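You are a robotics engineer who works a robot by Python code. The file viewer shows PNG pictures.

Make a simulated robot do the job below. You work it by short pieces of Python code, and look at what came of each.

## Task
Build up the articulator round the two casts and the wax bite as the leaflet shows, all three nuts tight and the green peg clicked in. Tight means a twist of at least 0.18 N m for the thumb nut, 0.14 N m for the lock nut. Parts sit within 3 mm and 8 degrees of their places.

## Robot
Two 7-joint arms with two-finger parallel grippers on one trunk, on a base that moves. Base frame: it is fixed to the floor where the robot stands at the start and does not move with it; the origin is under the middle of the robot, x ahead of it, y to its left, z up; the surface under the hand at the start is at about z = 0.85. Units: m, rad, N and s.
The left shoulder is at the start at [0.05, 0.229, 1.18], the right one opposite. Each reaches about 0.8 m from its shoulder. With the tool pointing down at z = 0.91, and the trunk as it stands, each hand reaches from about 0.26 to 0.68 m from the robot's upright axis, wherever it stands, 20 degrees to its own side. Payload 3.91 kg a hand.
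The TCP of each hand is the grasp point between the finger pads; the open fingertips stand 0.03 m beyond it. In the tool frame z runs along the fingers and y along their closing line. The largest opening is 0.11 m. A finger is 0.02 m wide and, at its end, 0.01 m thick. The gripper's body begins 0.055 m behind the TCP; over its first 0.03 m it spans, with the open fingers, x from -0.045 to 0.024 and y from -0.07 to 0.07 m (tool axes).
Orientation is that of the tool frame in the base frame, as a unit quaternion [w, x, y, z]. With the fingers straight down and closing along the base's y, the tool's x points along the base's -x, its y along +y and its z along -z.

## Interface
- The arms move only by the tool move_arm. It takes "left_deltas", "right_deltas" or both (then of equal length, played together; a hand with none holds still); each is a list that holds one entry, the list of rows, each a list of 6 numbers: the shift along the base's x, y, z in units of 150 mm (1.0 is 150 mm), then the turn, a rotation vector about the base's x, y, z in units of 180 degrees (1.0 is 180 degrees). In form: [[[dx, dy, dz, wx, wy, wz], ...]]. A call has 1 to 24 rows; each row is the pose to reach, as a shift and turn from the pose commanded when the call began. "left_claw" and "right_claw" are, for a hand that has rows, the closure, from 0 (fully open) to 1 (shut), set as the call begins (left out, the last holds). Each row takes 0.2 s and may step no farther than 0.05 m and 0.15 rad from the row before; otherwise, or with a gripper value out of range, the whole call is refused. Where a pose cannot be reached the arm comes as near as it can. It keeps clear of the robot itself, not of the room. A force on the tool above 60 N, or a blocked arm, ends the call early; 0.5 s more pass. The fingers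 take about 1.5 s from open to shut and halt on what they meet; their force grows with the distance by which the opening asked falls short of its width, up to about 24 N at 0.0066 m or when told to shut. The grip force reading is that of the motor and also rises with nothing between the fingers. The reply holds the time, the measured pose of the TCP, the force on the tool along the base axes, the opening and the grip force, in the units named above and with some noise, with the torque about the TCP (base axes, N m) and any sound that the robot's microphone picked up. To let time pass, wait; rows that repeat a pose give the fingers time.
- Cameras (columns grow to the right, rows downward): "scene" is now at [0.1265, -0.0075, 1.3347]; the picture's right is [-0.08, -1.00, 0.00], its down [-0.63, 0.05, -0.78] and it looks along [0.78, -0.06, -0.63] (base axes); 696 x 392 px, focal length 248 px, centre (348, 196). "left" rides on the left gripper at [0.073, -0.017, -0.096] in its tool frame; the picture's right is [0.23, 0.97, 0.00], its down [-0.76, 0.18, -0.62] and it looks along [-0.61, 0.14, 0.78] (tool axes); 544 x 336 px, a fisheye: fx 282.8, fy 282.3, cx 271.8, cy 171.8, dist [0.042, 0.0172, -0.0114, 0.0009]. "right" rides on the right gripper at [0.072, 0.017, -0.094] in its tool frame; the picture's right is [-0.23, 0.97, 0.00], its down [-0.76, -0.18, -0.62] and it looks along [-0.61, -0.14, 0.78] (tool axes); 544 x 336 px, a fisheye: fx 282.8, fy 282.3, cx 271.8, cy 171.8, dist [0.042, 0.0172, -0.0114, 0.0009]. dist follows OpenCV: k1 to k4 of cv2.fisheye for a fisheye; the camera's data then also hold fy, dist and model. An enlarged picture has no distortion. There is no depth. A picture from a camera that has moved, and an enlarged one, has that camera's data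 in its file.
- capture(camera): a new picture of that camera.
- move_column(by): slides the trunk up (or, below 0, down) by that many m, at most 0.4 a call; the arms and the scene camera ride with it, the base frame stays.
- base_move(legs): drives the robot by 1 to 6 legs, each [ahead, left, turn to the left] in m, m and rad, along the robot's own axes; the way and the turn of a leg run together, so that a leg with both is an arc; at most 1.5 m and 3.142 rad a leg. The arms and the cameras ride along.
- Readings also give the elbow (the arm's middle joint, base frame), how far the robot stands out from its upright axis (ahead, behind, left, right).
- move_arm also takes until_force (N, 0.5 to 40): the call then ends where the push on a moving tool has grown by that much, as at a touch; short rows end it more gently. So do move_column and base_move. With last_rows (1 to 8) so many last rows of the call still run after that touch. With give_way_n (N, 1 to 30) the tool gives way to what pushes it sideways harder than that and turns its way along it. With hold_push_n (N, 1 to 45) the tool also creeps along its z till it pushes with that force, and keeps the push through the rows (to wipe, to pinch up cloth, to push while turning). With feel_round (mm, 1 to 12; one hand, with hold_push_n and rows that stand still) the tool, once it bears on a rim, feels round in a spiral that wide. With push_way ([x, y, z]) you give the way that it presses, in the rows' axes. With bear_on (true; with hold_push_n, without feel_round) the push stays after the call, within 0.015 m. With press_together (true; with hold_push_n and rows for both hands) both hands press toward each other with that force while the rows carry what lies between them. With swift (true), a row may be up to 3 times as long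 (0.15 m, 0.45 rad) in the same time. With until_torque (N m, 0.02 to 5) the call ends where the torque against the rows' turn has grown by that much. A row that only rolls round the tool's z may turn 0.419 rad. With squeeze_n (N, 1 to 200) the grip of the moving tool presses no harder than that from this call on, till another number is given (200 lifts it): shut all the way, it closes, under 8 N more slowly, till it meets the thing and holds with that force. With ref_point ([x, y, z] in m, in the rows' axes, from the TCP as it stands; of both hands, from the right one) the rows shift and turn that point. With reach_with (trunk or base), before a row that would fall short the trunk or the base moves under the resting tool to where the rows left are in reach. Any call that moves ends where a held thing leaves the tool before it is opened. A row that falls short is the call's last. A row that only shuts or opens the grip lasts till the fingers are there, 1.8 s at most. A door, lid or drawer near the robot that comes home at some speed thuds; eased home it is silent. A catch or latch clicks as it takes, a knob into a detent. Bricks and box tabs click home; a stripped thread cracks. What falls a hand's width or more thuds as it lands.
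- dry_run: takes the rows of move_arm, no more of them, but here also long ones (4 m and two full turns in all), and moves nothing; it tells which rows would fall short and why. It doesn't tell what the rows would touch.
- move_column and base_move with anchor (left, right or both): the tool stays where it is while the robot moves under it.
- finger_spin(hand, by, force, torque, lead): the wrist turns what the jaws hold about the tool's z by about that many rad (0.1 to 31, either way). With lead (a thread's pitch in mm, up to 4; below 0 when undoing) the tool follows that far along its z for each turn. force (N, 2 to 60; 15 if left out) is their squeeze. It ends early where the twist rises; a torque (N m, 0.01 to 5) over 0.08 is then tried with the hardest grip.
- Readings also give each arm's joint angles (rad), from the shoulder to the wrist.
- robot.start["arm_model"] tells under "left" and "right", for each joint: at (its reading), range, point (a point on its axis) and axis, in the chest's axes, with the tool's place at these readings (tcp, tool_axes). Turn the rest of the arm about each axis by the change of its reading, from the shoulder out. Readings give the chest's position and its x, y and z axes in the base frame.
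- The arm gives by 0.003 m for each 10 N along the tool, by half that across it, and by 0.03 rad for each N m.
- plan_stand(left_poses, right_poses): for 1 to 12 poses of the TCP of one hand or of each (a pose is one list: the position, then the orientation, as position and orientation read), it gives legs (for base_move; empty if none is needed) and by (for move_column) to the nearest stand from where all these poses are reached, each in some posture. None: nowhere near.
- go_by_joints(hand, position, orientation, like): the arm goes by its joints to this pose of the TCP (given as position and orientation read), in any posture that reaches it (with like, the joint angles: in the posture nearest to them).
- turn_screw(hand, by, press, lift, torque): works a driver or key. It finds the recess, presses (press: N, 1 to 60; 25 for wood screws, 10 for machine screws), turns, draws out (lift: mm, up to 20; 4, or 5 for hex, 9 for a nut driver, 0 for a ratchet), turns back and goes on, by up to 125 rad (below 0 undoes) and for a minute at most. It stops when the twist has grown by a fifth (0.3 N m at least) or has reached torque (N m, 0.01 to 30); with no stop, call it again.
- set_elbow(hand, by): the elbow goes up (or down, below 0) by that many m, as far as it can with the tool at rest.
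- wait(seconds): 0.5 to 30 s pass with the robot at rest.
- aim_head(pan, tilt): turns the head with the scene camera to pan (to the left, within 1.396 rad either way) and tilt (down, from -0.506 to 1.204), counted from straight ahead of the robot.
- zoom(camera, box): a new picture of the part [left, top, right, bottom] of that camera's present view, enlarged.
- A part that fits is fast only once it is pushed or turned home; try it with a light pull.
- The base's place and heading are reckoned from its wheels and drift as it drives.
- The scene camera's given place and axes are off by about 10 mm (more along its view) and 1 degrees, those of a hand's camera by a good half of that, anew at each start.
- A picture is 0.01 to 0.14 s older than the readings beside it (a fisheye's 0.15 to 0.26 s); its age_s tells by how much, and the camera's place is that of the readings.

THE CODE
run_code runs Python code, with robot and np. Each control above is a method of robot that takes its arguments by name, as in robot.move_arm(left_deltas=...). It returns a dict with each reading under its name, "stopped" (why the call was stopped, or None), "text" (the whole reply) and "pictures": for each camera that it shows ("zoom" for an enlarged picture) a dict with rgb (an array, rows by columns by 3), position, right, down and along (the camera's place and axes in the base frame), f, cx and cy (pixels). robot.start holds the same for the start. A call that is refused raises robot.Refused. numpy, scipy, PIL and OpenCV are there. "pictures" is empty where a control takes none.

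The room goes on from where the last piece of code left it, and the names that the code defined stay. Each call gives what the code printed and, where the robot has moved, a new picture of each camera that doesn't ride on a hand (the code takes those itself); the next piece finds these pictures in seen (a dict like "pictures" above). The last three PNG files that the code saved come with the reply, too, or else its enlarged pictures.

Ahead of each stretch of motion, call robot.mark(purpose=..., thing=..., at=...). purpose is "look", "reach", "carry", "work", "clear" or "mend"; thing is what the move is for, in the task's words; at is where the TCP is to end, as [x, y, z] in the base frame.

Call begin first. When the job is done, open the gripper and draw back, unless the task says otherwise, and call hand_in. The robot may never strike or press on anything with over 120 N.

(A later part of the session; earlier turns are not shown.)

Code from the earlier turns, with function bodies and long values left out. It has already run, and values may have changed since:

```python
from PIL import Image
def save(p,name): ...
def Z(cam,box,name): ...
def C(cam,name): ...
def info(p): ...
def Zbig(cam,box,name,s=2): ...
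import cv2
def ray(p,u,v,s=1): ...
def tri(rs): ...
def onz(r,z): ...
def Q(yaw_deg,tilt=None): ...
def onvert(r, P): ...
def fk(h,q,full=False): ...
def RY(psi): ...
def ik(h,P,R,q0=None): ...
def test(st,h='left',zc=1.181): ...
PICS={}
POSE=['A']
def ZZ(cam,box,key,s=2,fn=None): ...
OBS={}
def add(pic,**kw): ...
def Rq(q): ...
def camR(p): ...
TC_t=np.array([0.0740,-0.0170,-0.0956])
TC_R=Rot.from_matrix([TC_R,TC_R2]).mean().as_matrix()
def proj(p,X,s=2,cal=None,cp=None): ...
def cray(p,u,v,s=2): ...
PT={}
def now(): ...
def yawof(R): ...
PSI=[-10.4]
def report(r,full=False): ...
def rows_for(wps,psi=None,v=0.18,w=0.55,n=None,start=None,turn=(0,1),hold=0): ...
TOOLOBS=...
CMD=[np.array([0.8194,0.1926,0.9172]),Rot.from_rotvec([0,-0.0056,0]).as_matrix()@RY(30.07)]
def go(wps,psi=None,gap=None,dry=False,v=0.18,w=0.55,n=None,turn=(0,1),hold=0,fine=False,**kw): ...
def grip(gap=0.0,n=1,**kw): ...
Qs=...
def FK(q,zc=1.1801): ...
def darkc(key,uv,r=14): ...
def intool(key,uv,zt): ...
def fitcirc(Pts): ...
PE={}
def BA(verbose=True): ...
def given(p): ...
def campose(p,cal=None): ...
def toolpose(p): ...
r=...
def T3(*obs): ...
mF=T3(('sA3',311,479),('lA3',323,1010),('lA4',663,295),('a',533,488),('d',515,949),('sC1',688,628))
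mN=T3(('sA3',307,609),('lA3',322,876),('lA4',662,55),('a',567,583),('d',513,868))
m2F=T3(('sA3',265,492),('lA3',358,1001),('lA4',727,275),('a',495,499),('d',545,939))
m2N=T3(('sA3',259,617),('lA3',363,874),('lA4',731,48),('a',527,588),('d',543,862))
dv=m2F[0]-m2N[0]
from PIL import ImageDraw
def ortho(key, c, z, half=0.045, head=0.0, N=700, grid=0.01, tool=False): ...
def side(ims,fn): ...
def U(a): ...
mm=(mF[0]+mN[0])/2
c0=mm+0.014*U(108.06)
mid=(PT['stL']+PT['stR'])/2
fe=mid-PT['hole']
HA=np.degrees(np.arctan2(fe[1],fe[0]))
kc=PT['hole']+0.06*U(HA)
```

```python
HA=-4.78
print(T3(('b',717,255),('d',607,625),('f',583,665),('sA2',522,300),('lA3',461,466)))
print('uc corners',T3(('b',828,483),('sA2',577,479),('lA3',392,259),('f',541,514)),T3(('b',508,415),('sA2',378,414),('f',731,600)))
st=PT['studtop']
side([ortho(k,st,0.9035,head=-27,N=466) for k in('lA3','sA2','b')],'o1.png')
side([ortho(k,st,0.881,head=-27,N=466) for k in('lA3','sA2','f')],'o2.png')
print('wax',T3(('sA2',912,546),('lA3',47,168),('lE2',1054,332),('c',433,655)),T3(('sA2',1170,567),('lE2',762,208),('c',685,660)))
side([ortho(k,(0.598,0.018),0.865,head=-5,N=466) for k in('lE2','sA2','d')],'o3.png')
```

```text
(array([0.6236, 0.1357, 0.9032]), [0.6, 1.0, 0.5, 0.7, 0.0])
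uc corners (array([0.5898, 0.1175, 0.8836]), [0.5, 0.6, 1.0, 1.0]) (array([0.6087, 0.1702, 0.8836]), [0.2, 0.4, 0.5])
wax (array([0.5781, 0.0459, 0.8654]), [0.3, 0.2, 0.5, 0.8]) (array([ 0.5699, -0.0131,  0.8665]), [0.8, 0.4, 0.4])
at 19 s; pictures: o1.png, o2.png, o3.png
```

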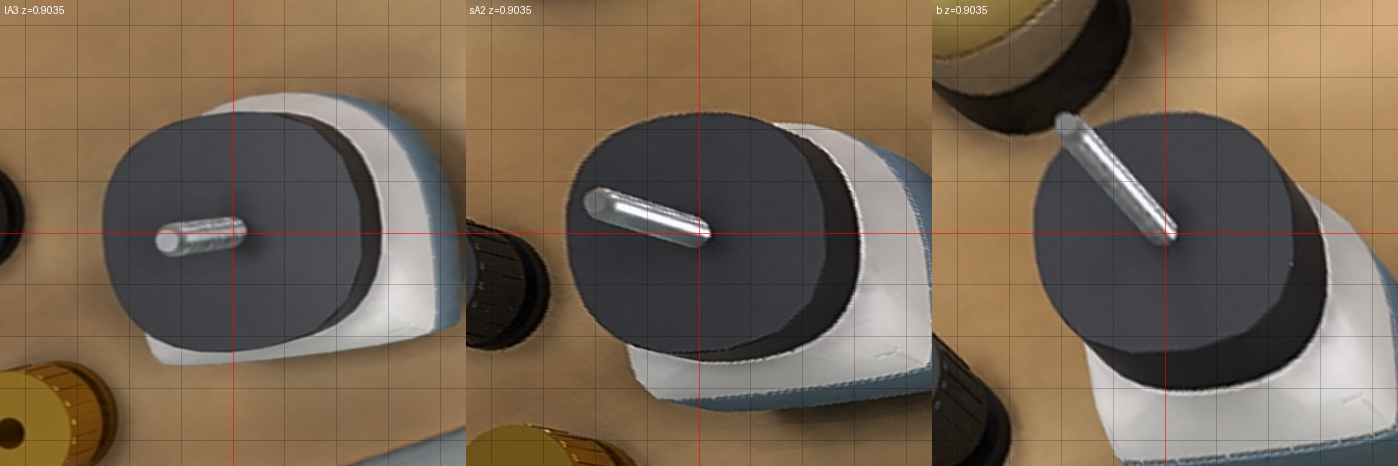

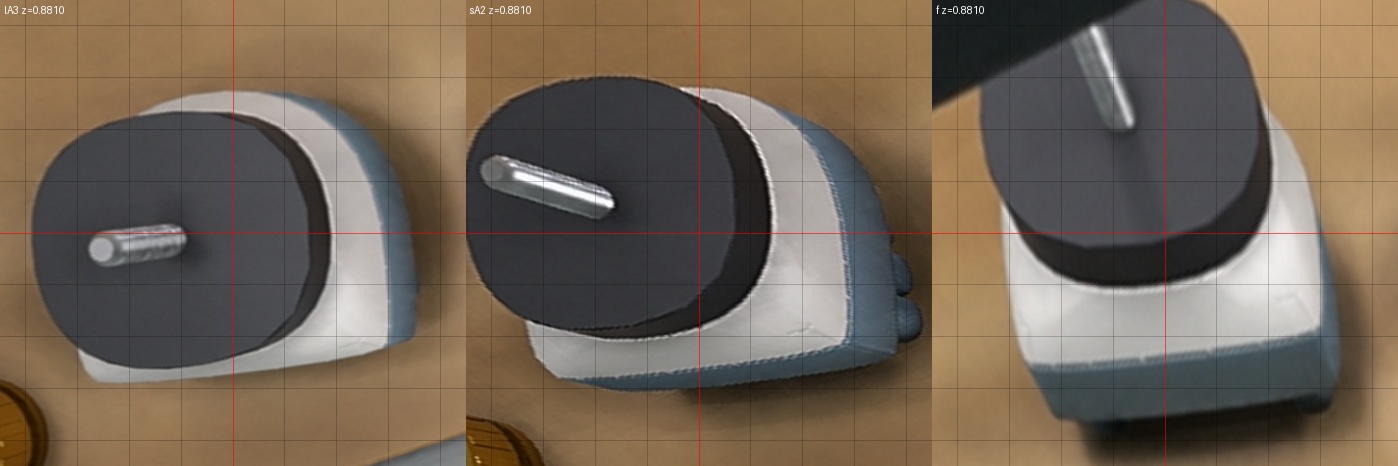

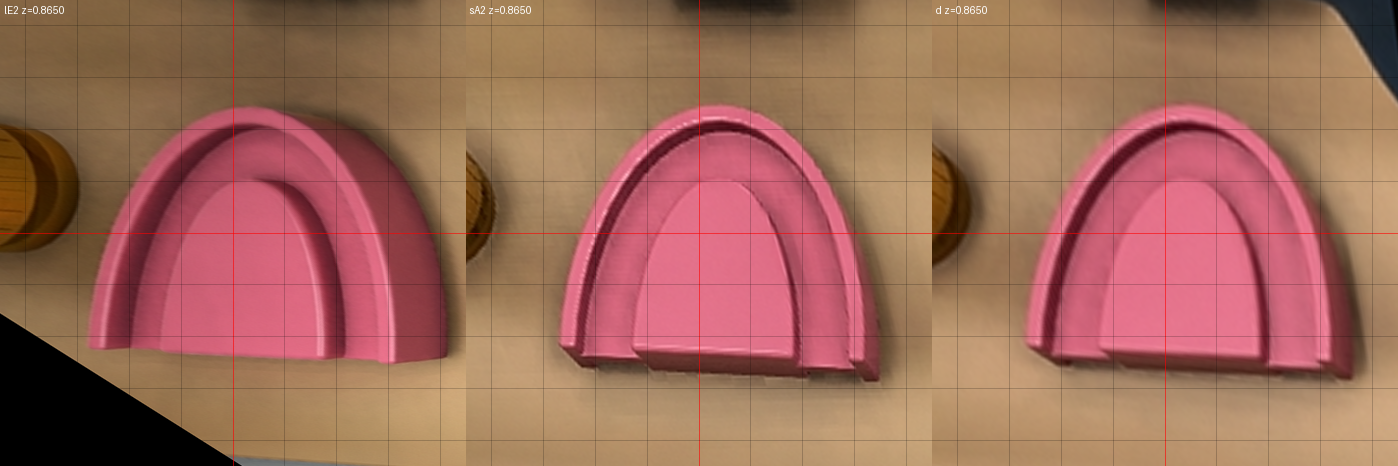

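```python
LC=np.array([0.7346,0.1590,0.8553]); HL=108.06
G=LC-0.006*U(HL)
robot.mark(purpose='clear',thing='white disc (incisal table)',at=[0.647,-0.163,0.93])
r=robot.move_arm(left_deltas=[[[0,0,0.003/0.15,0,0,0]]*3],left_claw=1-0.05/0.11); report(r); CMD[0]=CMD[0]+[0,0,0.003]
robot.mark(purpose='reach',thing='lower cast',at=[G[0],G[1],0.909])
wp=[[0.648,-0.161,0.93],[0.66,-0.10,0.99],[0.715,0.11,1.0],[G[0],G[1],0.95]]
go(wp,HL,dry=True,turn=(0.1,0.9),w=0.7)
r=go(wp,HL,gap=0.08,turn=(0.1,0.9),w=0.7)
POSE[0]='G'
C('left','l.png')
ZZ('left',[170,10,370,200],'lG1')
ZZ('scene',[165,185,275,275],'sG1')
```

```text
t 19.9 stop: None | P [ 0.6467 -0.1621  0.897 ] read-P [ 0.5  0.1 -0.5] psi -4.73 tilt [0.03 0.14] | F [0.6, 4.5, 4.2] [0.93, 4.91, 5.28] M [-0.03, -0.06, 0.06] gap 0.0495 grip 0.1 q [1.431, 0.403, -1.7, 1.784, -1.737, 1.422, -1.639] chest z 1.1769
   >> ["left joints allow a turn about the tool's z of: [1.222, -4.887]"]
19 every row is in reach
t 24.2 stop: None | P [0.7334 0.1518 0.9501] read-P [ 1.1 -0.7 -1.5] psi 107.97 tilt [-0.06  0.03] | F [0.2, 0.0, 0.0] None M [0.01, 0.03, 0.04] gap 0.0798 grip 0.0 q [1.454, 1.211, -1.559, 1.784, -1.635, 1.485, -0.499] chest z 1.1807
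   >> ["left joints allow a turn about the tool's z of: [2.443, -3.491]"]
at 24 s; pictures: scene, l.png, lG1.png, sG1.png
```

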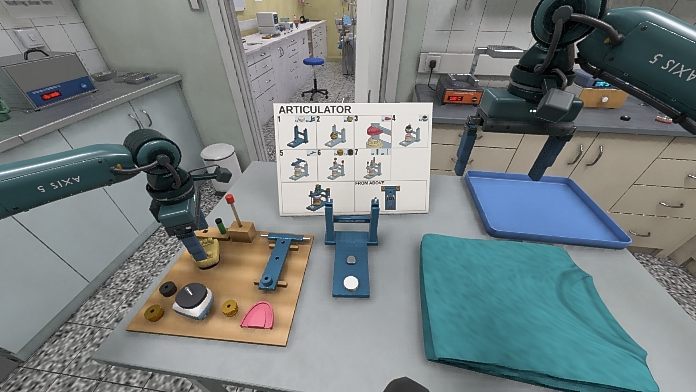

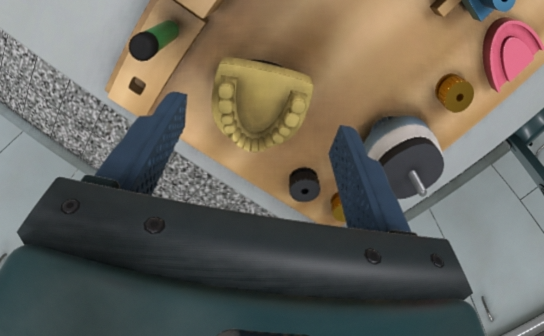

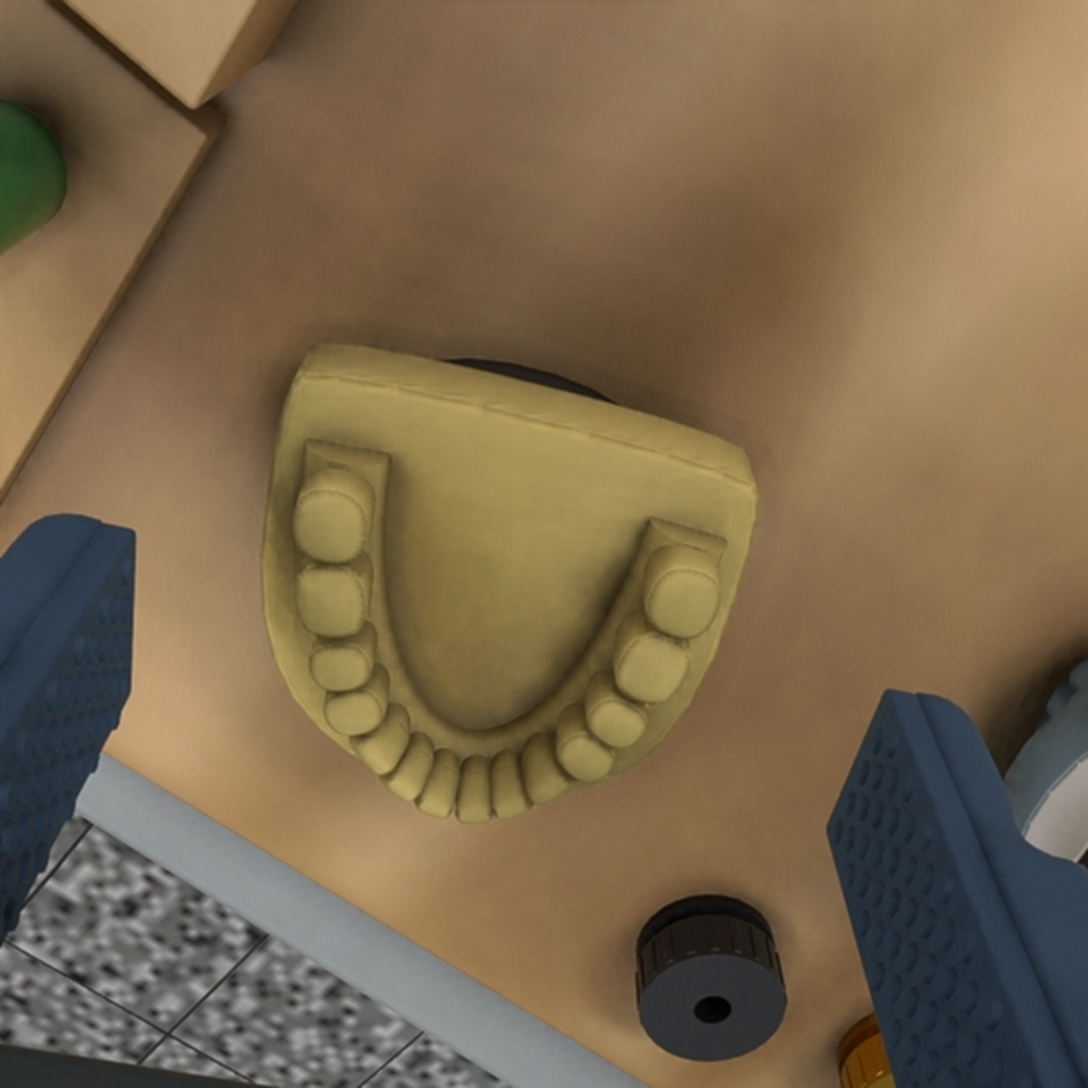

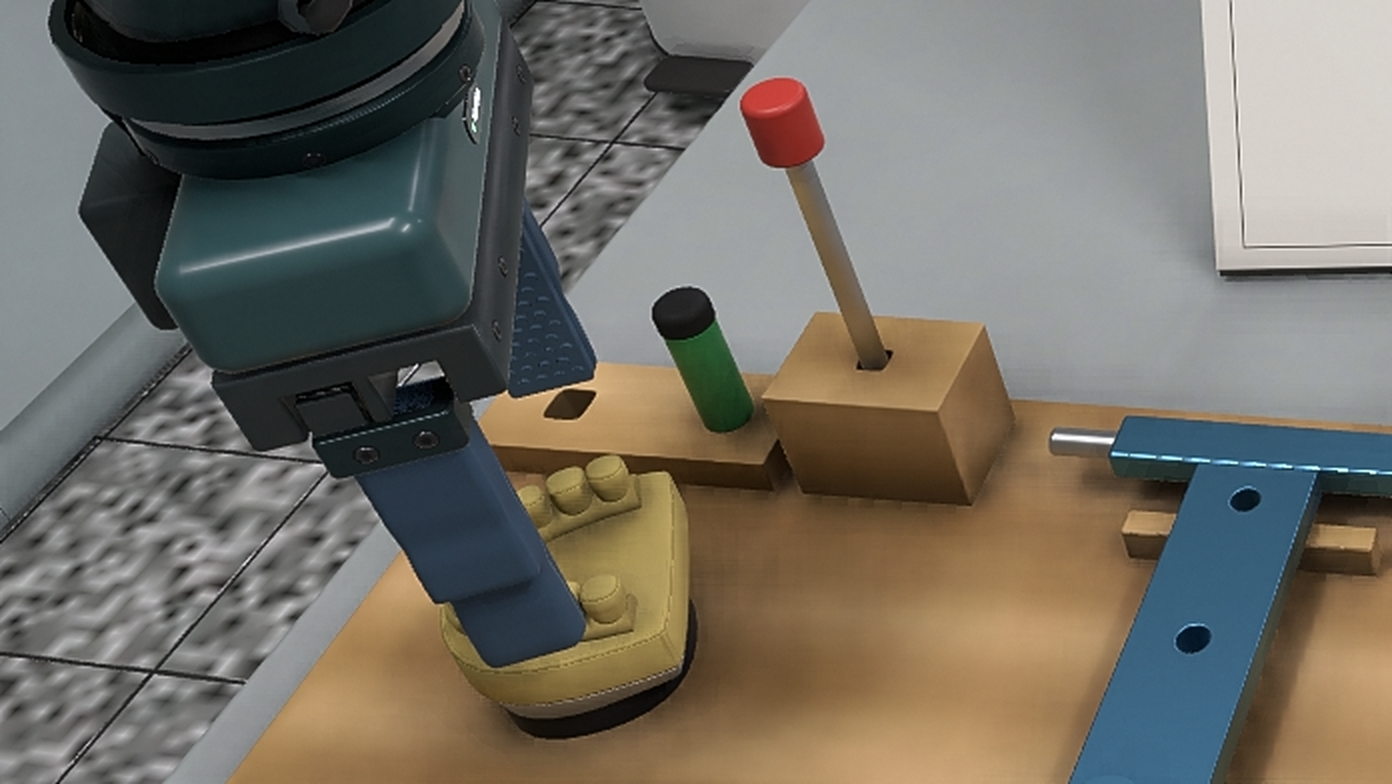

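```python
ZZ('left',[360,0,544,210],'lG2')
ZZ('scene',[315,245,390,305],'sG2')
for n in ('brass2','studtop'): print(n,proj(PICS['lG2'],PT[n]))
print(proj(PICS['lG1'],PT['black']),proj(PICS['lG1'],PT['blkNL']),proj(PICS['lG1'],mF[0]),proj(PICS['lG1'],mN[0]))
print(proj(PICS['sG2'],PT['hole']+[0,0,0.0097]),proj(PICS['sG2'],PT['bFL']),proj(PICS['sG2'],PT['bFR']))
```

```text
brass2 [391.3607 615.2762]
studtop [224.2308 958.3623]
[704.7103 996.8519] [179.6844  84.598 ] [322.4912 504.6551] [676.8232 581.7472]
[680.0401 486.2526] [433.8949 643.9662] [921.4706 652.3842]
at 24 s; pictures: lG2.png, sG2.png
```

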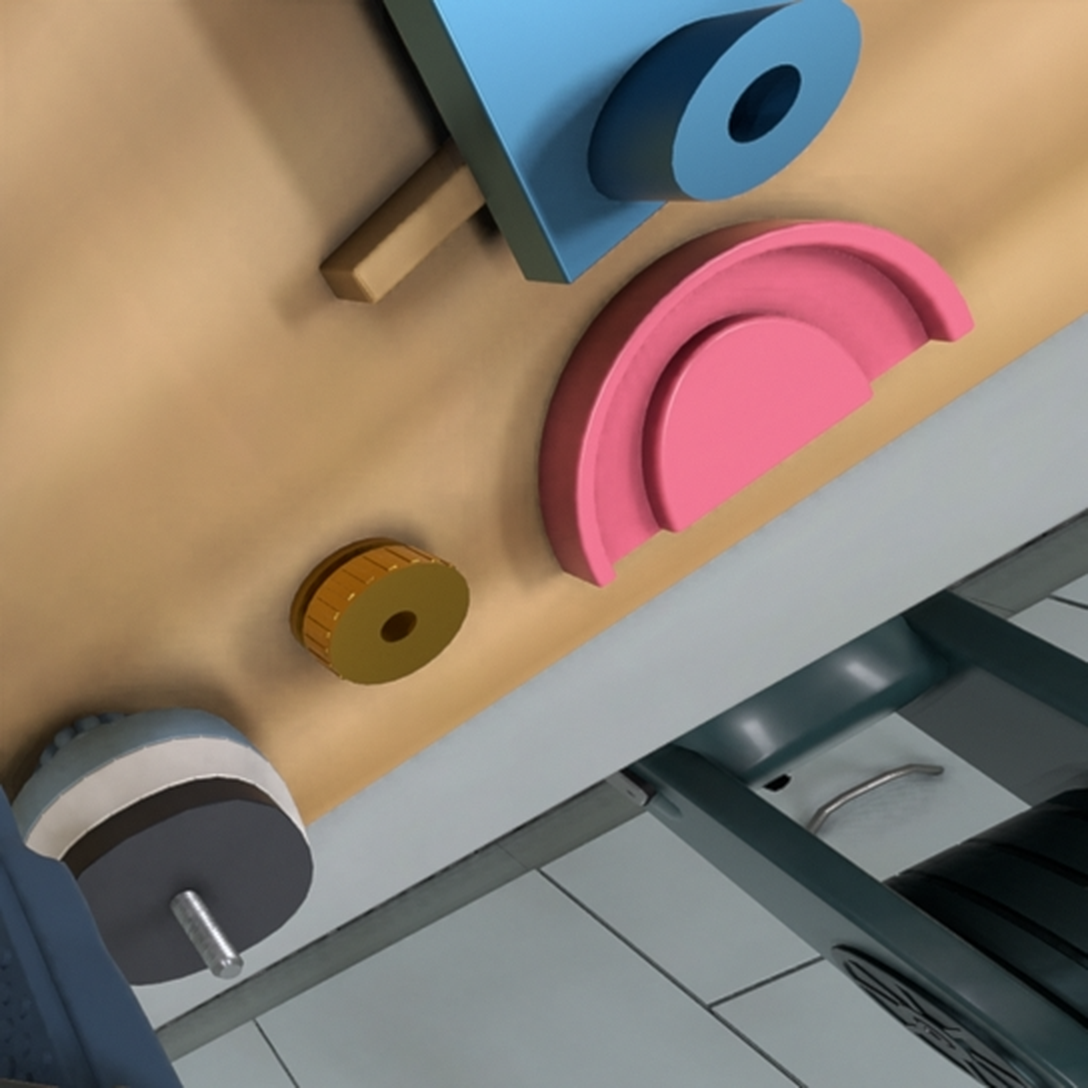

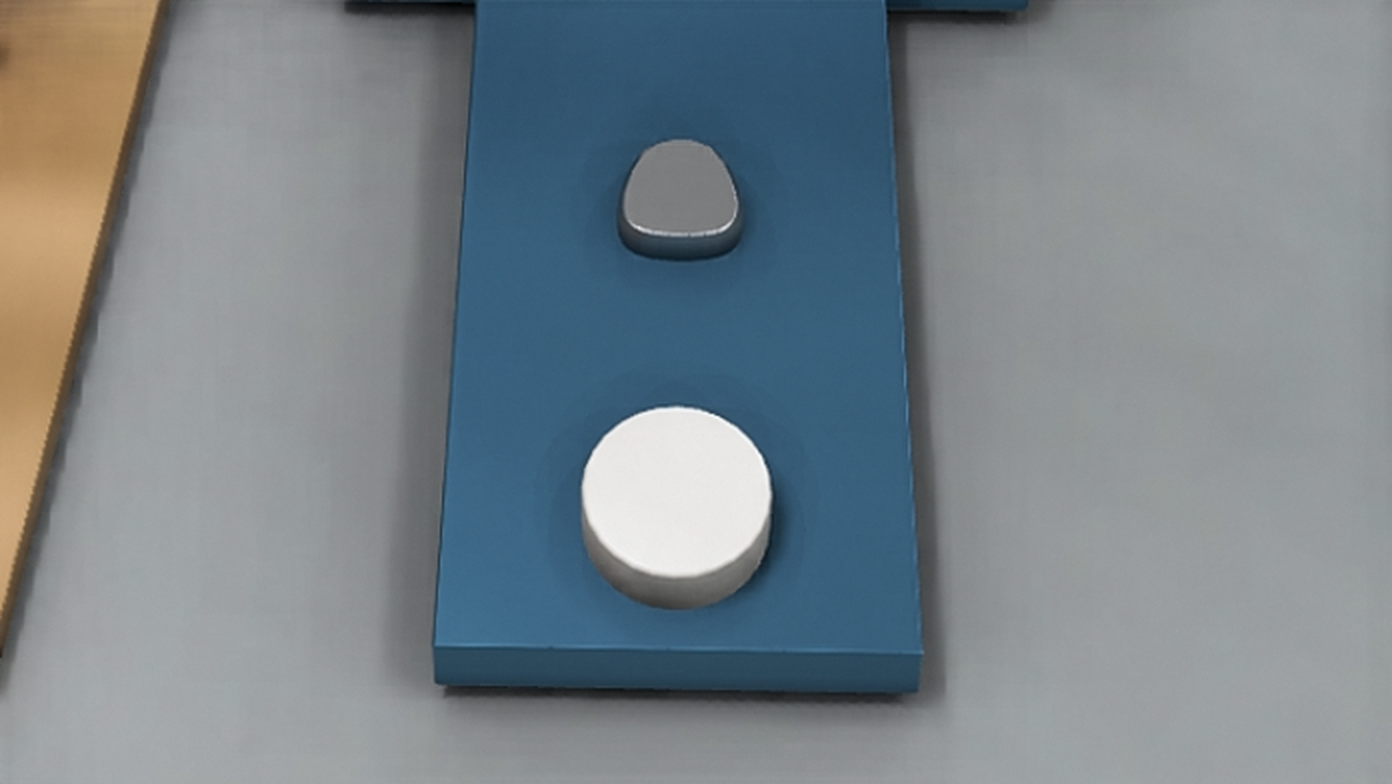

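```python
add('lG1',black=(712,1009),blkNL=(194,106),mF=(329,522),mN=(684,602),m2F=(330,601),m2N=(650,667))
add('lG2',brass2=(399,625),studtop=(229,967),uaF=(765,103),uaNL=(568,283))
add('sG1',blkNL=(762,398),blkNR=(938,410),blkFR=(984,324),uaR=(1245,499),uaM=(1193,638),red=(774,98),green=(683,304))
for k,uv in dict(sA3=(311,479),lA3=(323,1010),lA4=(663,295),sC1=(688,628)).items(): add(k,mF=uv)
for k,uv in dict(sA3=(307,609),lA3=(322,876),lA4=(662,55)).items(): add(k,mN=uv)
for k,uv in dict(sA3=(265,492),lA3=(358,1001),lA4=(727,275)).items(): add(k,m2F=uv)
for k,uv in dict(sA3=(259,617),lA3=(363,874),lA4=(731,48)).items(): add(k,m2N=uv)
TOOLOBS+=[('lG1',(133,531),[0.01,-0.0406,0.03]),('lG1',(888,689),[0.01,0.0406,0.03]),('lG1',(827,831),[-0.01,0.0406,0.03])]
BA()
P,R=toolpose(PICS['lG1']); print(P,now()[0],FK(r['left_joint angles'],r['chest position'][2])[0],CMD[0])
mm=(PT['mF']+PT['mN'])/2; dv=PT['mF']-PT['mN']; HL=np.degrees(np.arctan2(dv[1],dv[0]))+90; print(HL,mm)
side([ortho('lG1',mm+0.0154*U(HL),z,head=HL) for z in(0.8885,mm[2])],'o1.png')
```

```text
scene [-7.7  2.1  1.2 -0.9  8.9 -1.4]
left [ 5.7  5.8 -1.6  0.1 -4.4  1.2]
right [  3.1   3.2 -13.3   6.1   4.2 -11.3]
odo [-4.8  1.1  5.3]
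w [9.6]
sd [1.  1.  0.9 1.6 1.7 1.4 0.3 0.3 0.4 1.7 1.8 1.5 1.  1.2 1.  2.3 2.3 2.  0.7 1.  1.1 0.1]
rms 1.485770343462782 big: [('lA1', 'cFL', [2.8, 4.0]), ('lB1', 'tip', [-1.6, -4.9])]
pose dev {'A_left': [-1.1, 0.4, 0.4, 1.2, 1.5, -0.0], 'A_right': [-0.1, 0.2, 0.2, 0.5, 1.1, 0.2], 'G_left': [0.8, -0.6, -0.7, 1.0, -0.7, -0.6], 'start_left': [0.2, -0.1, 0.2, -1.0, -0.5, 0.2], 'start_right': [0.1, -0.1, -0.1, -0.4, -1.0, -0.4]}
bFL [ 0.6279 -0.1234  0.8641] [0.5 0.4 0.8]
bFR [ 0.6216 -0.1985  0.8643] [0.6 0.5 0.8]
bdFR [ 0.7976 -0.0794  0.8565] [0.8 0.4 0.9]
bdNL [0.5884 0.256  0.8564] [0.5 0.7 0.9]
black [0.6603 0.2104 0.8739] [0.5 0.5 0.7]
blkFR [0.8129 0.0678 0.8965] [0.7 0.4 0.8]
blkNL [0.7876 0.1216 0.8965] [0.5 0.4 0.8]
blkNR [0.7801 0.0728 0.8963] [0.6 0.4 0.8]
brass1 [0.611  0.2119 0.8741] [0.5 0.6 0.8]
brass2 [0.6116 0.073  0.8739] [0.4 0.4 0.7]
cFL [ 0.7661 -0.1074  0.8642] [0.7 0.4 0.8]
cFR [ 0.7552 -0.2373  0.8641] [0.8 0.6 0.9]
green [0.8086 0.1453 0.9127] [0.5 0.4 0.8]
hole [ 0.6462 -0.1629  0.8646] [0.6 0.5 0.8]
key [ 0.7054 -0.1676  0.8707] [0.8 0.5 1. ]
m2F [0.7543 0.1591 0.9038] [0.5 0.5 0.8]
m2N [0.7172 0.1471 0.9035] [0.4 0.4 0.7]
mF [0.7585 0.1507 0.9033] [0.5 0.5 0.8]
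mN [0.7186 0.1375 0.9037] [0.4 0.4 0.7]
pLi [ 0.7656 -0.1282  0.9748] [0.7 0.5 0.7]
pLo [ 0.7669 -0.113   0.9748] [0.7 0.4 0.7]
pRi [ 0.7588 -0.2166  0.9746] [0.8 0.6 0.7]
pRo [ 0.7569 -0.2317  0.9749] [0.8 0.6 0.7]
red [0.8022 0.096  0.9896] [1.6 0.8 1.4]
stL [ 0.7873 -0.1224  0.9881] [0.7 0.5 0.7]
stR [ 0.7787 -0.2258  0.9881] [0.9 0.6 0.7]
studtop [0.6222 0.1354 0.9262] [0.4 0.5 0.7]
uaF [0.6538 0.0065 0.894 ] [0.4 0.4 0.7]
uaM [ 0.7132 -0.0027  0.8788] [0.5 0.4 0.7]
uaNL [0.6449 0.0248 0.8784] [0.4 0.4 0.7]
uaNR [ 0.6394 -0.0086  0.8789] [0.4 0.4 0.7]
uaR [ 0.7586 -0.0098  0.8787] [0.5 0.4 0.7]
wbNL [0.8038 0.2182 0.8674] [0.5 0.5 0.9]
white [0.8162 0.1927 0.8772] [0.6 0.6 1.1]
[0.7343 0.1511 0.9493] [0.7334 0.1518 0.9501] [0.734  0.1492 0.9489] [0.7365 0.1533 0.95  ]
108.23355986369579 [0.7385 0.1441 0.9035]
at 24 s; pictures: o1.png
```

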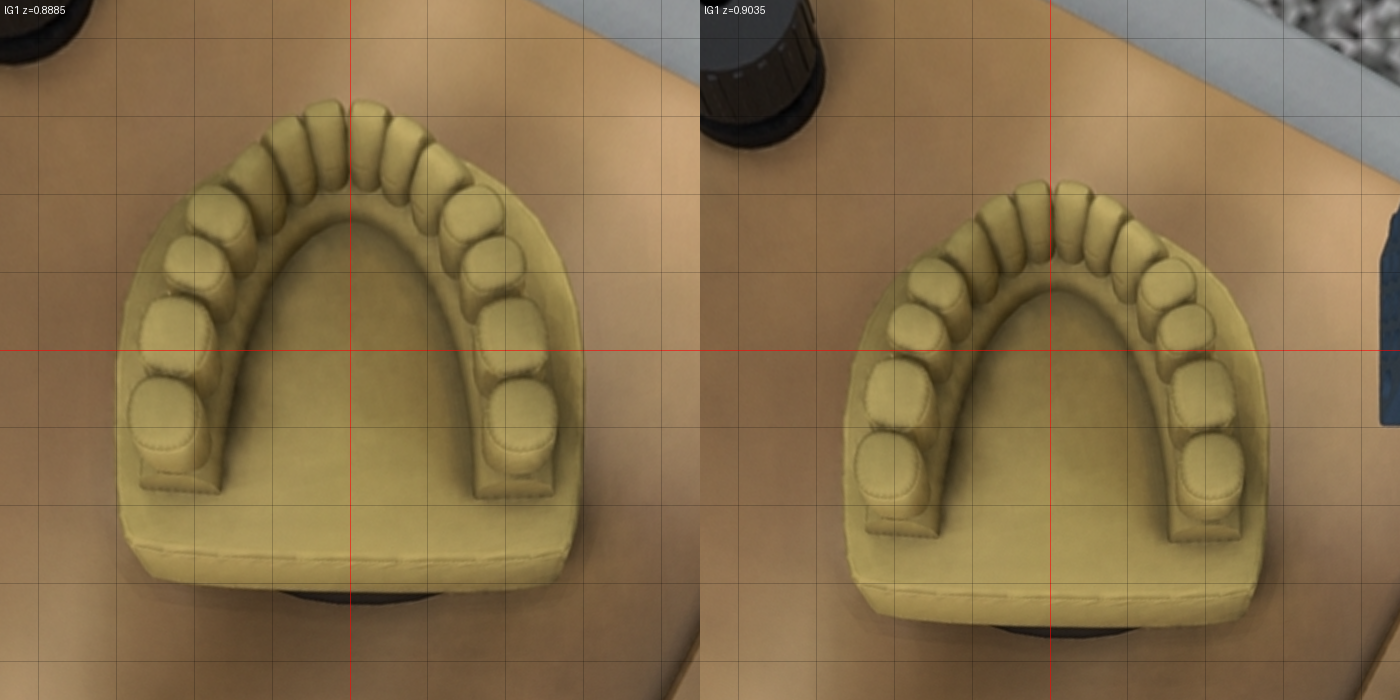

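```python
HL=107.3; LC=mm+0.0154*U(HL); G=LC-0.006*U(HL)
d=G-toolpose(PICS['lG1'])[0]; C0=CMD[0].copy()
r=go([C0+[d[0],d[1],-0.015],[C0[0]+d[0],C0[1]+d[1],0.9105]],HL,v=0.08)
r=grip(0.0,squeeze_n=22)
POSE[0]='H'
ZZ('left',[170,30,370,215],'lH1')
ZZ('scene',[165,170,275,275],'sH1')
```

```text
t 25.4 stop: None | P [0.7346 0.157  0.9104] read-P [ 1.4 -1.4 -0.2] psi 107.41 tilt [-0.04  0.17] | F [-0.4, 1.3, 0.5] None M [0.0, 0.01, -0.01] gap 0.0798 grip 0.0 q [1.44, 1.197, -1.656, 1.752, -1.658, 1.379, -0.518] chest z 1.1789
   >> ["left joints allow a turn about the tool's z of: [2.443, -3.491]"]
t 26.5 stop: None | P [0.7345 0.1569 0.9106] read-P [ 1.4 -1.5 -0.2] psi 107.39 tilt [0.07 0.15] | F [-0.2, 0.2, -0.3] [-0.18, -0.05, -0.16] M [-0.02, -0.03, -0.01] gap 0.0597 grip 24.1 q [1.44, 1.199, -1.655, 1.754, -1.66, 1.377, -0.517] chest z 1.1789
   >> ["left joints allow a turn about the tool's z of: [2.443, -3.491]"]
at 27 s; pictures: scene, lH1.png, sH1.png
```

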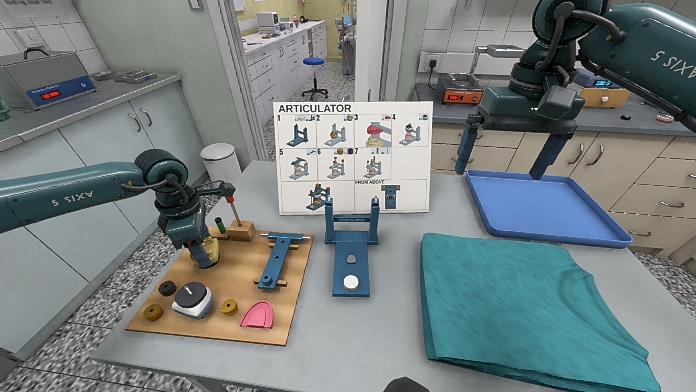

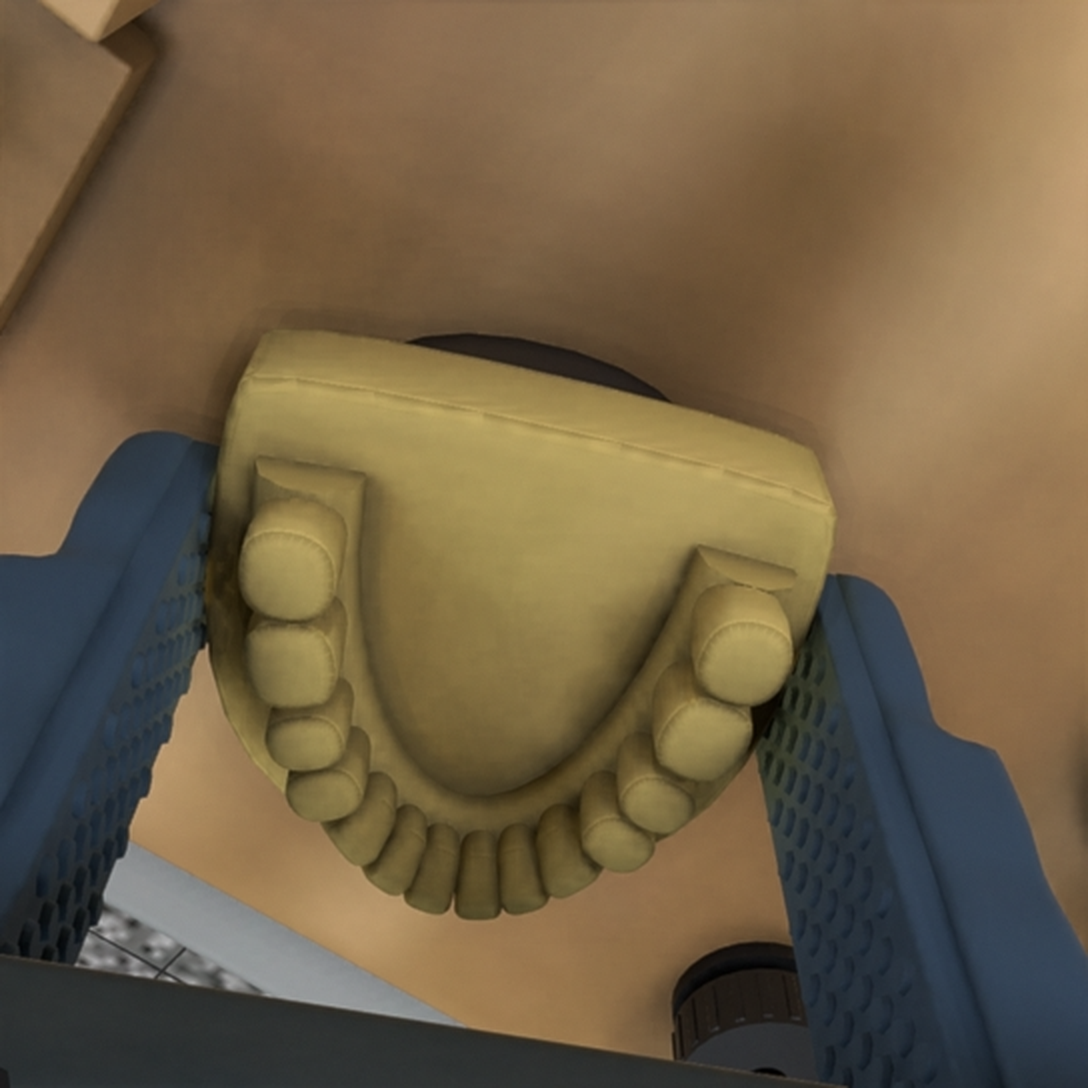

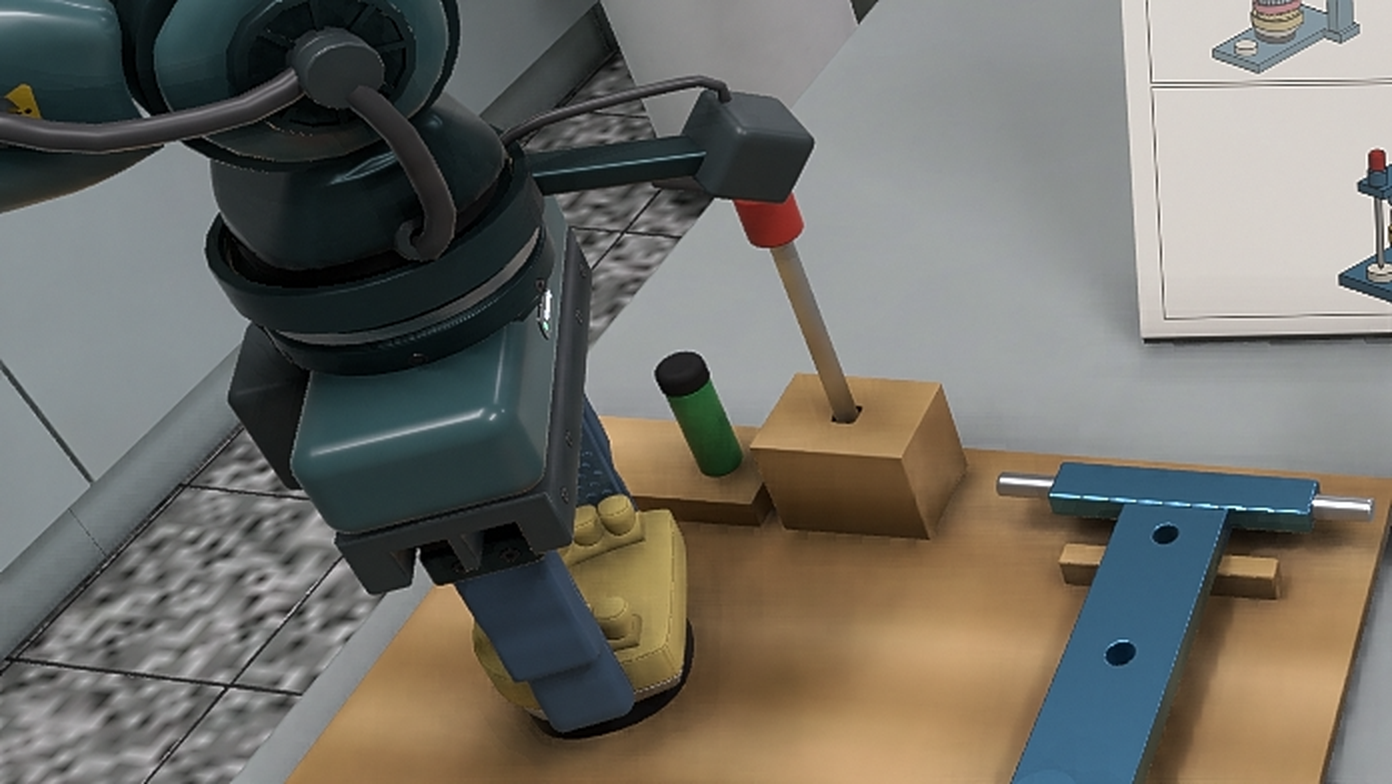

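```python
P,R=toolpose(PICS['lH1'])
a1=intool('lH1',(286,577),0.0069); a2=intool('lH1',(742,661),0.0069); print(a1,a2,np.linalg.norm(a1-a2),np.linalg.norm(PT['mF']-PT['mN']))
mt=(a1+a2)/2; print('mid',mt,P+R@mt, mm)
side([ortho('lH1',P+R@mt+0.0154*U(107.39),z,head=107.39) for z in(0.8895,mm[2])],'o1.png')
print(FK(r['left_joint angles'],r['chest position'][2])[0],P,CMD[0])
```

```text
[ 0.0098 -0.021   0.0069] [0.0106 0.0206 0.0069] 0.04164741584383958 0.04199359094595221
mid [ 0.0102 -0.0002  0.0069] [0.7377 0.1473 0.9037] [0.7385 0.1441 0.9035]
[0.7351 0.1526 0.9107] [0.7345 0.1569 0.9106] [0.7379 0.1552 0.9105]
at 27 s; pictures: o1.png
```

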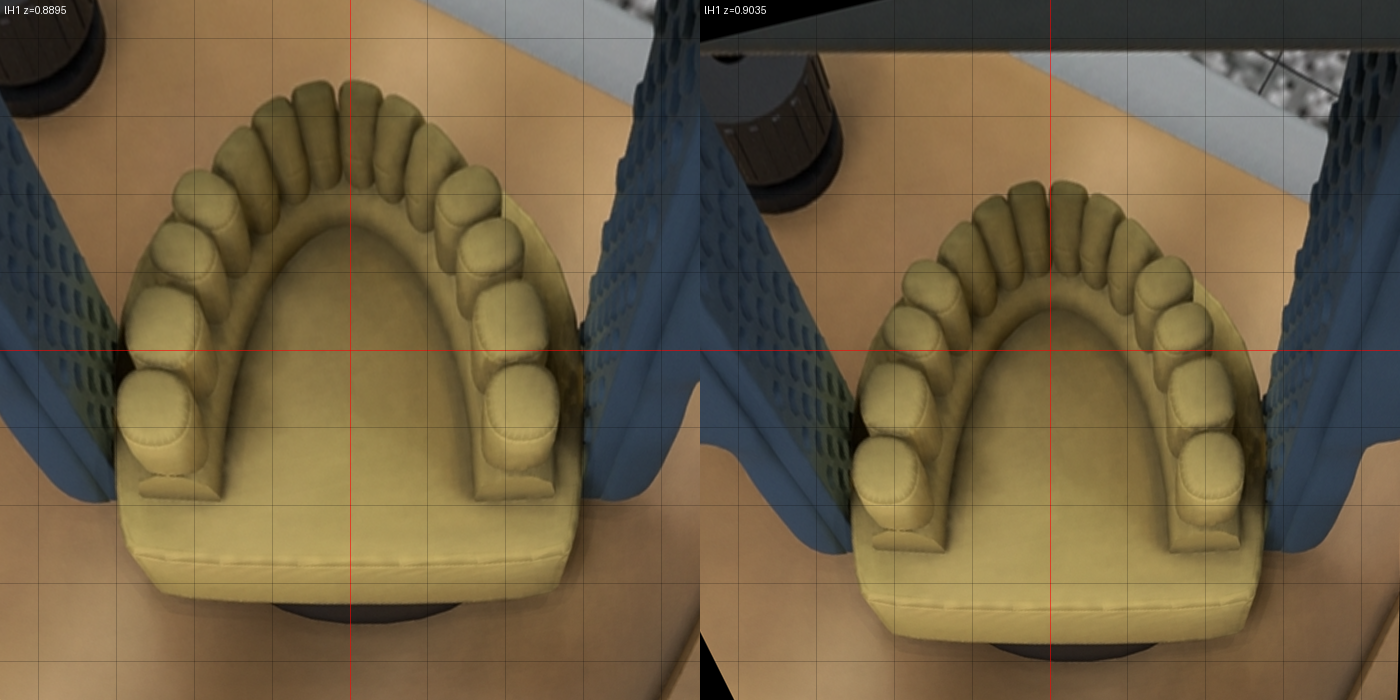

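```python
OFF=np.array([0.0006,0.0021,0.0001])
JQ={'A':(Qs[0],1.1801),'B':(Qs[1],1.1801),'C':(Qs[2],1.1801),'D':(Qs[4],1.1801),'E':([1.466,0.391,-1.676,1.791,-1.7,1.452,-1.63],1.177),'F':([1.431,0.401,-1.7,1.787,-1.744,1.417,-1.635],1.177),
    'G':([1.454,1.211,-1.559,1.784,-1.635,1.485,-0.499],1.1807),'H':([1.44,1.199,-1.655,1.754,-1.66,1.377,-0.517],1.1789)}
def HP(q,zc):
    P,R=FK(q,zc); return P+OFF,R
def setgiven(p,q,zc):
    if 'orig' not in p: p['orig']={k:np.array(p[k]) for k in('position','right','down','along')}
    P,R=HP(q,zc); Rc=R@TC_R; p['position']=P+R@TC_t; p['right'],p['down'],p['along']=Rc.T
for k,p in PICS.items():
    if p['cam']=='left' and p['stand']==1: setgiven(p,*JQ[p['pose'][:-5]])
PE.clear()
add('lH1',black=(768,1075)); OBS.pop(('lH1','black'))
LAST=[r]
def now():
    r=LAST[0]; return HP(r['left_joint angles'],r['chest position'][2])
def report(r,full=False):
    LAST[0]=r; P,R=now(); y=yawof(R); y+=360*round((PSI[0]-y)/360); PSI[0]=y
    print('t',r['time'],'stop:',r['stopped'],'| P',P,'read-P',np.round((np.array(r['left_position'])-P)*1000,1),'psi %.2f'%y,'tilt',np.round(np.degrees(R[:2,2]),2),'| F',r['left_wrist_force'],r.get('left_mean force'),'M',r['left_moment'],'gap',r['left_finger_gap'],'grip',r['left_gripper_force'],'q',r['left_joint angles'],'chest z',r['chest position'][2])
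    std=('time','left_','right_','trunk travel','robot x','stands out','chest ','head pan','stopped in','left joints allow')
    ex=[l for l in r['text'].split('\n') if not l.startswith(std)]
    if ex: print('   >>',ex)
    return P,R
def ZZ(cam,box,key,s=2,fn=None):
    r=robot.zoom(camera=cam,box=box); p=r['pictures']['zoom']; p['cam']=cam; p['stand']=1; p['pose']=POSE[0]+'_'+cam; PICS[key]=p
    if cam=='left': setgiven(p,LAST[0]['left_joint angles'],LAST[0]['chest position'][2])
    if fn is not False:
        im=Image.fromarray(np.asarray(p['rgb']).astype(np.uint8)); im=im.resize((int(im.width*s),int(im.height*s)),Image.LANCZOS); im.save(fn or key+'.png')
    return p
add('lF1',bFR=(47,186),bFL=(1014,406)); add('sG2',bFL=(434,644),bFR=(923,652))
BA()
```

```text
scene [-8.2  3.   0.5 -0.7 10.3  0.7]
left [ 5.6  5.7 -1.4 -0.7 -4.4  3.4]
right [  2.1   2.6 -13.1   6.2   3.6  -9.2]
odo [-5.3  2.1  5.2]
w [9.6]
sd [0.9 1.  0.8 1.5 1.6 1.3 0.3 0.3 0.4 1.7 1.7 1.4 0.9 1.1 0.9 2.2 2.2 1.9 0.6 0.9 1.1 0.1]
rms 1.4320961807432737 big: [('lA1', 'cFL', [2.8, 4.1]), ('lB1', 'tip', [-0.9, -5.4]), ('sE1', 'held', [-0.0, -4.1])]
pose dev {'A_left': [-0.8, 0.3, -0.1, 0.9, 0.5, -0.2], 'A_right': [-0.1, 0.2, 0.1, 0.7, 0.9, 0.2], 'C_left': [-0.1, -0.2, -0.2, 0.6, 0.0, -0.3], 'E_left': [0.3, -0.2, 0.1, -0.3, -0.5, 0.7], 'G_left': [0.4, 0.1, -0.2, 0.2, -0.6, -0.2], 'start_left': [0.1, -0.0, 0.1, -0.7, -0.3, 0.2], 'start_right': [0.1, -0.1, -0.1, -0.5, -0.9, -0.4]}
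bFL [ 0.6278 -0.1233  0.8626] [0.4 0.3 0.6]
bFR [ 0.6212 -0.1986  0.8628] [0.5 0.4 0.7]
bdFR [ 0.7978 -0.0795  0.8553] [0.7 0.4 0.8]
bdNL [0.5889 0.2573 0.8553] [0.5 0.7 0.8]
black [0.661  0.2115 0.8728] [0.4 0.5 0.6]
blkFR [0.8135 0.068  0.8955] [0.6 0.4 0.8]
blkNL [0.7884 0.1221 0.8955] [0.5 0.4 0.7]
blkNR [0.7807 0.0732 0.8953] [0.6 0.4 0.7]
brass1 [0.6116 0.2131 0.873 ] [0.5 0.5 0.7]
brass2 [0.6118 0.0738 0.8726] [0.3 0.4 0.6]
cFL [ 0.7664 -0.1074  0.8627] [0.6 0.4 0.7]
cFR [ 0.7552 -0.2377  0.8627] [0.7 0.5 0.8]
green [0.8091 0.1454 0.9122] [0.5 0.4 0.8]
hole [ 0.646  -0.1629  0.8631] [0.5 0.4 0.7]
key [ 0.7053 -0.1678  0.8693] [0.7 0.5 0.9]
m2F [0.7551 0.1598 0.9028] [0.4 0.5 0.7]
m2N [0.7178 0.1478 0.9025] [0.4 0.4 0.6]
mF [0.7593 0.1513 0.9023] [0.4 0.4 0.7]
mN [0.7192 0.1382 0.9026] [0.4 0.4 0.6]
pLi [ 0.7659 -0.1284  0.9737] [0.6 0.4 0.6]
pLo [ 0.7672 -0.1131  0.9737] [0.6 0.4 0.6]
pRi [ 0.7588 -0.2171  0.9734] [0.7 0.5 0.7]
pRo [ 0.7568 -0.2322  0.9737] [0.7 0.5 0.7]
red [0.803  0.0963 0.9888] [1.6 0.8 1.3]
stL [ 0.7877 -0.1226  0.987 ] [0.6 0.4 0.6]
stR [ 0.7788 -0.2264  0.9869] [0.8 0.5 0.7]
studtop [0.6226 0.1362 0.9252] [0.4 0.4 0.6]
uaF [0.654  0.0071 0.8926] [0.3 0.3 0.6]
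uaM [ 0.7136 -0.0024  0.8775] [0.4 0.3 0.6]
uaNL [0.6451 0.0254 0.8771] [0.3 0.3 0.6]
uaNR [ 0.6396 -0.0081  0.8775] [0.4 0.4 0.6]
uaR [ 0.7591 -0.0096  0.8774] [0.5 0.3 0.6]
wbNL [0.8045 0.2187 0.8667] [0.5 0.5 0.9]
white [0.8169 0.1931 0.8764] [0.6 0.6 1. ]
at 27 s; pictures: none, as the robot has not moved
```

```python
HA=-4.87; KC=PT['hole']+0.060*U(HA); print(KC)
ct=np.array([-0.0052,-0.0002,0.0555]); PS=HA+180-0.1
Tg=KC-RY(PS)@ct; Tg[2]=0.8630+0.0555; print(Tg)
robot.mark(purpose='carry',thing='lower cast',at=Tg.tolist())
CMD[0]=now()[0]+[0.001,0.0,0]
P=CMD[0]
wp=[P+[0,0,0.03],[0.722,0.12,0.985],[0.70,-0.03,0.995],[0.706,-0.15,0.985],[Tg[0],Tg[1],0.955],[Tg[0],Tg[1],0.932]]
go(wp,PS,dry=True,turn=(0.15,0.65),v=0.16)
r=go(wp,PS,turn=(0.15,0.65),v=0.16)
POSE[0]='I'
C('left','l.png')
ZZ('left',[150,10,390,230],'lI1')
ZZ('scene',[310,215,400,305],'sI1')
```

```text
[ 0.7058 -0.168   0.8631]
[ 0.711  -0.1686  0.9185]
23 every row is in reach
t 31.4 stop: None | P [ 0.7098 -0.1692  0.9313] read-P [-0.  -0.1 -0.9] psi 175.03 tilt [0.16 0.04] | F [-0.7, -0.9, -0.9] None M [-0.01, 0.0, -0.01] gap 0.0597 grip 23.6 q [1.459, 0.356, -1.614, 1.55, -1.677, 1.487, 1.297] chest z 1.1825
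at 31 s; pictures: scene, l.png, lI1.png, sI1.png
```

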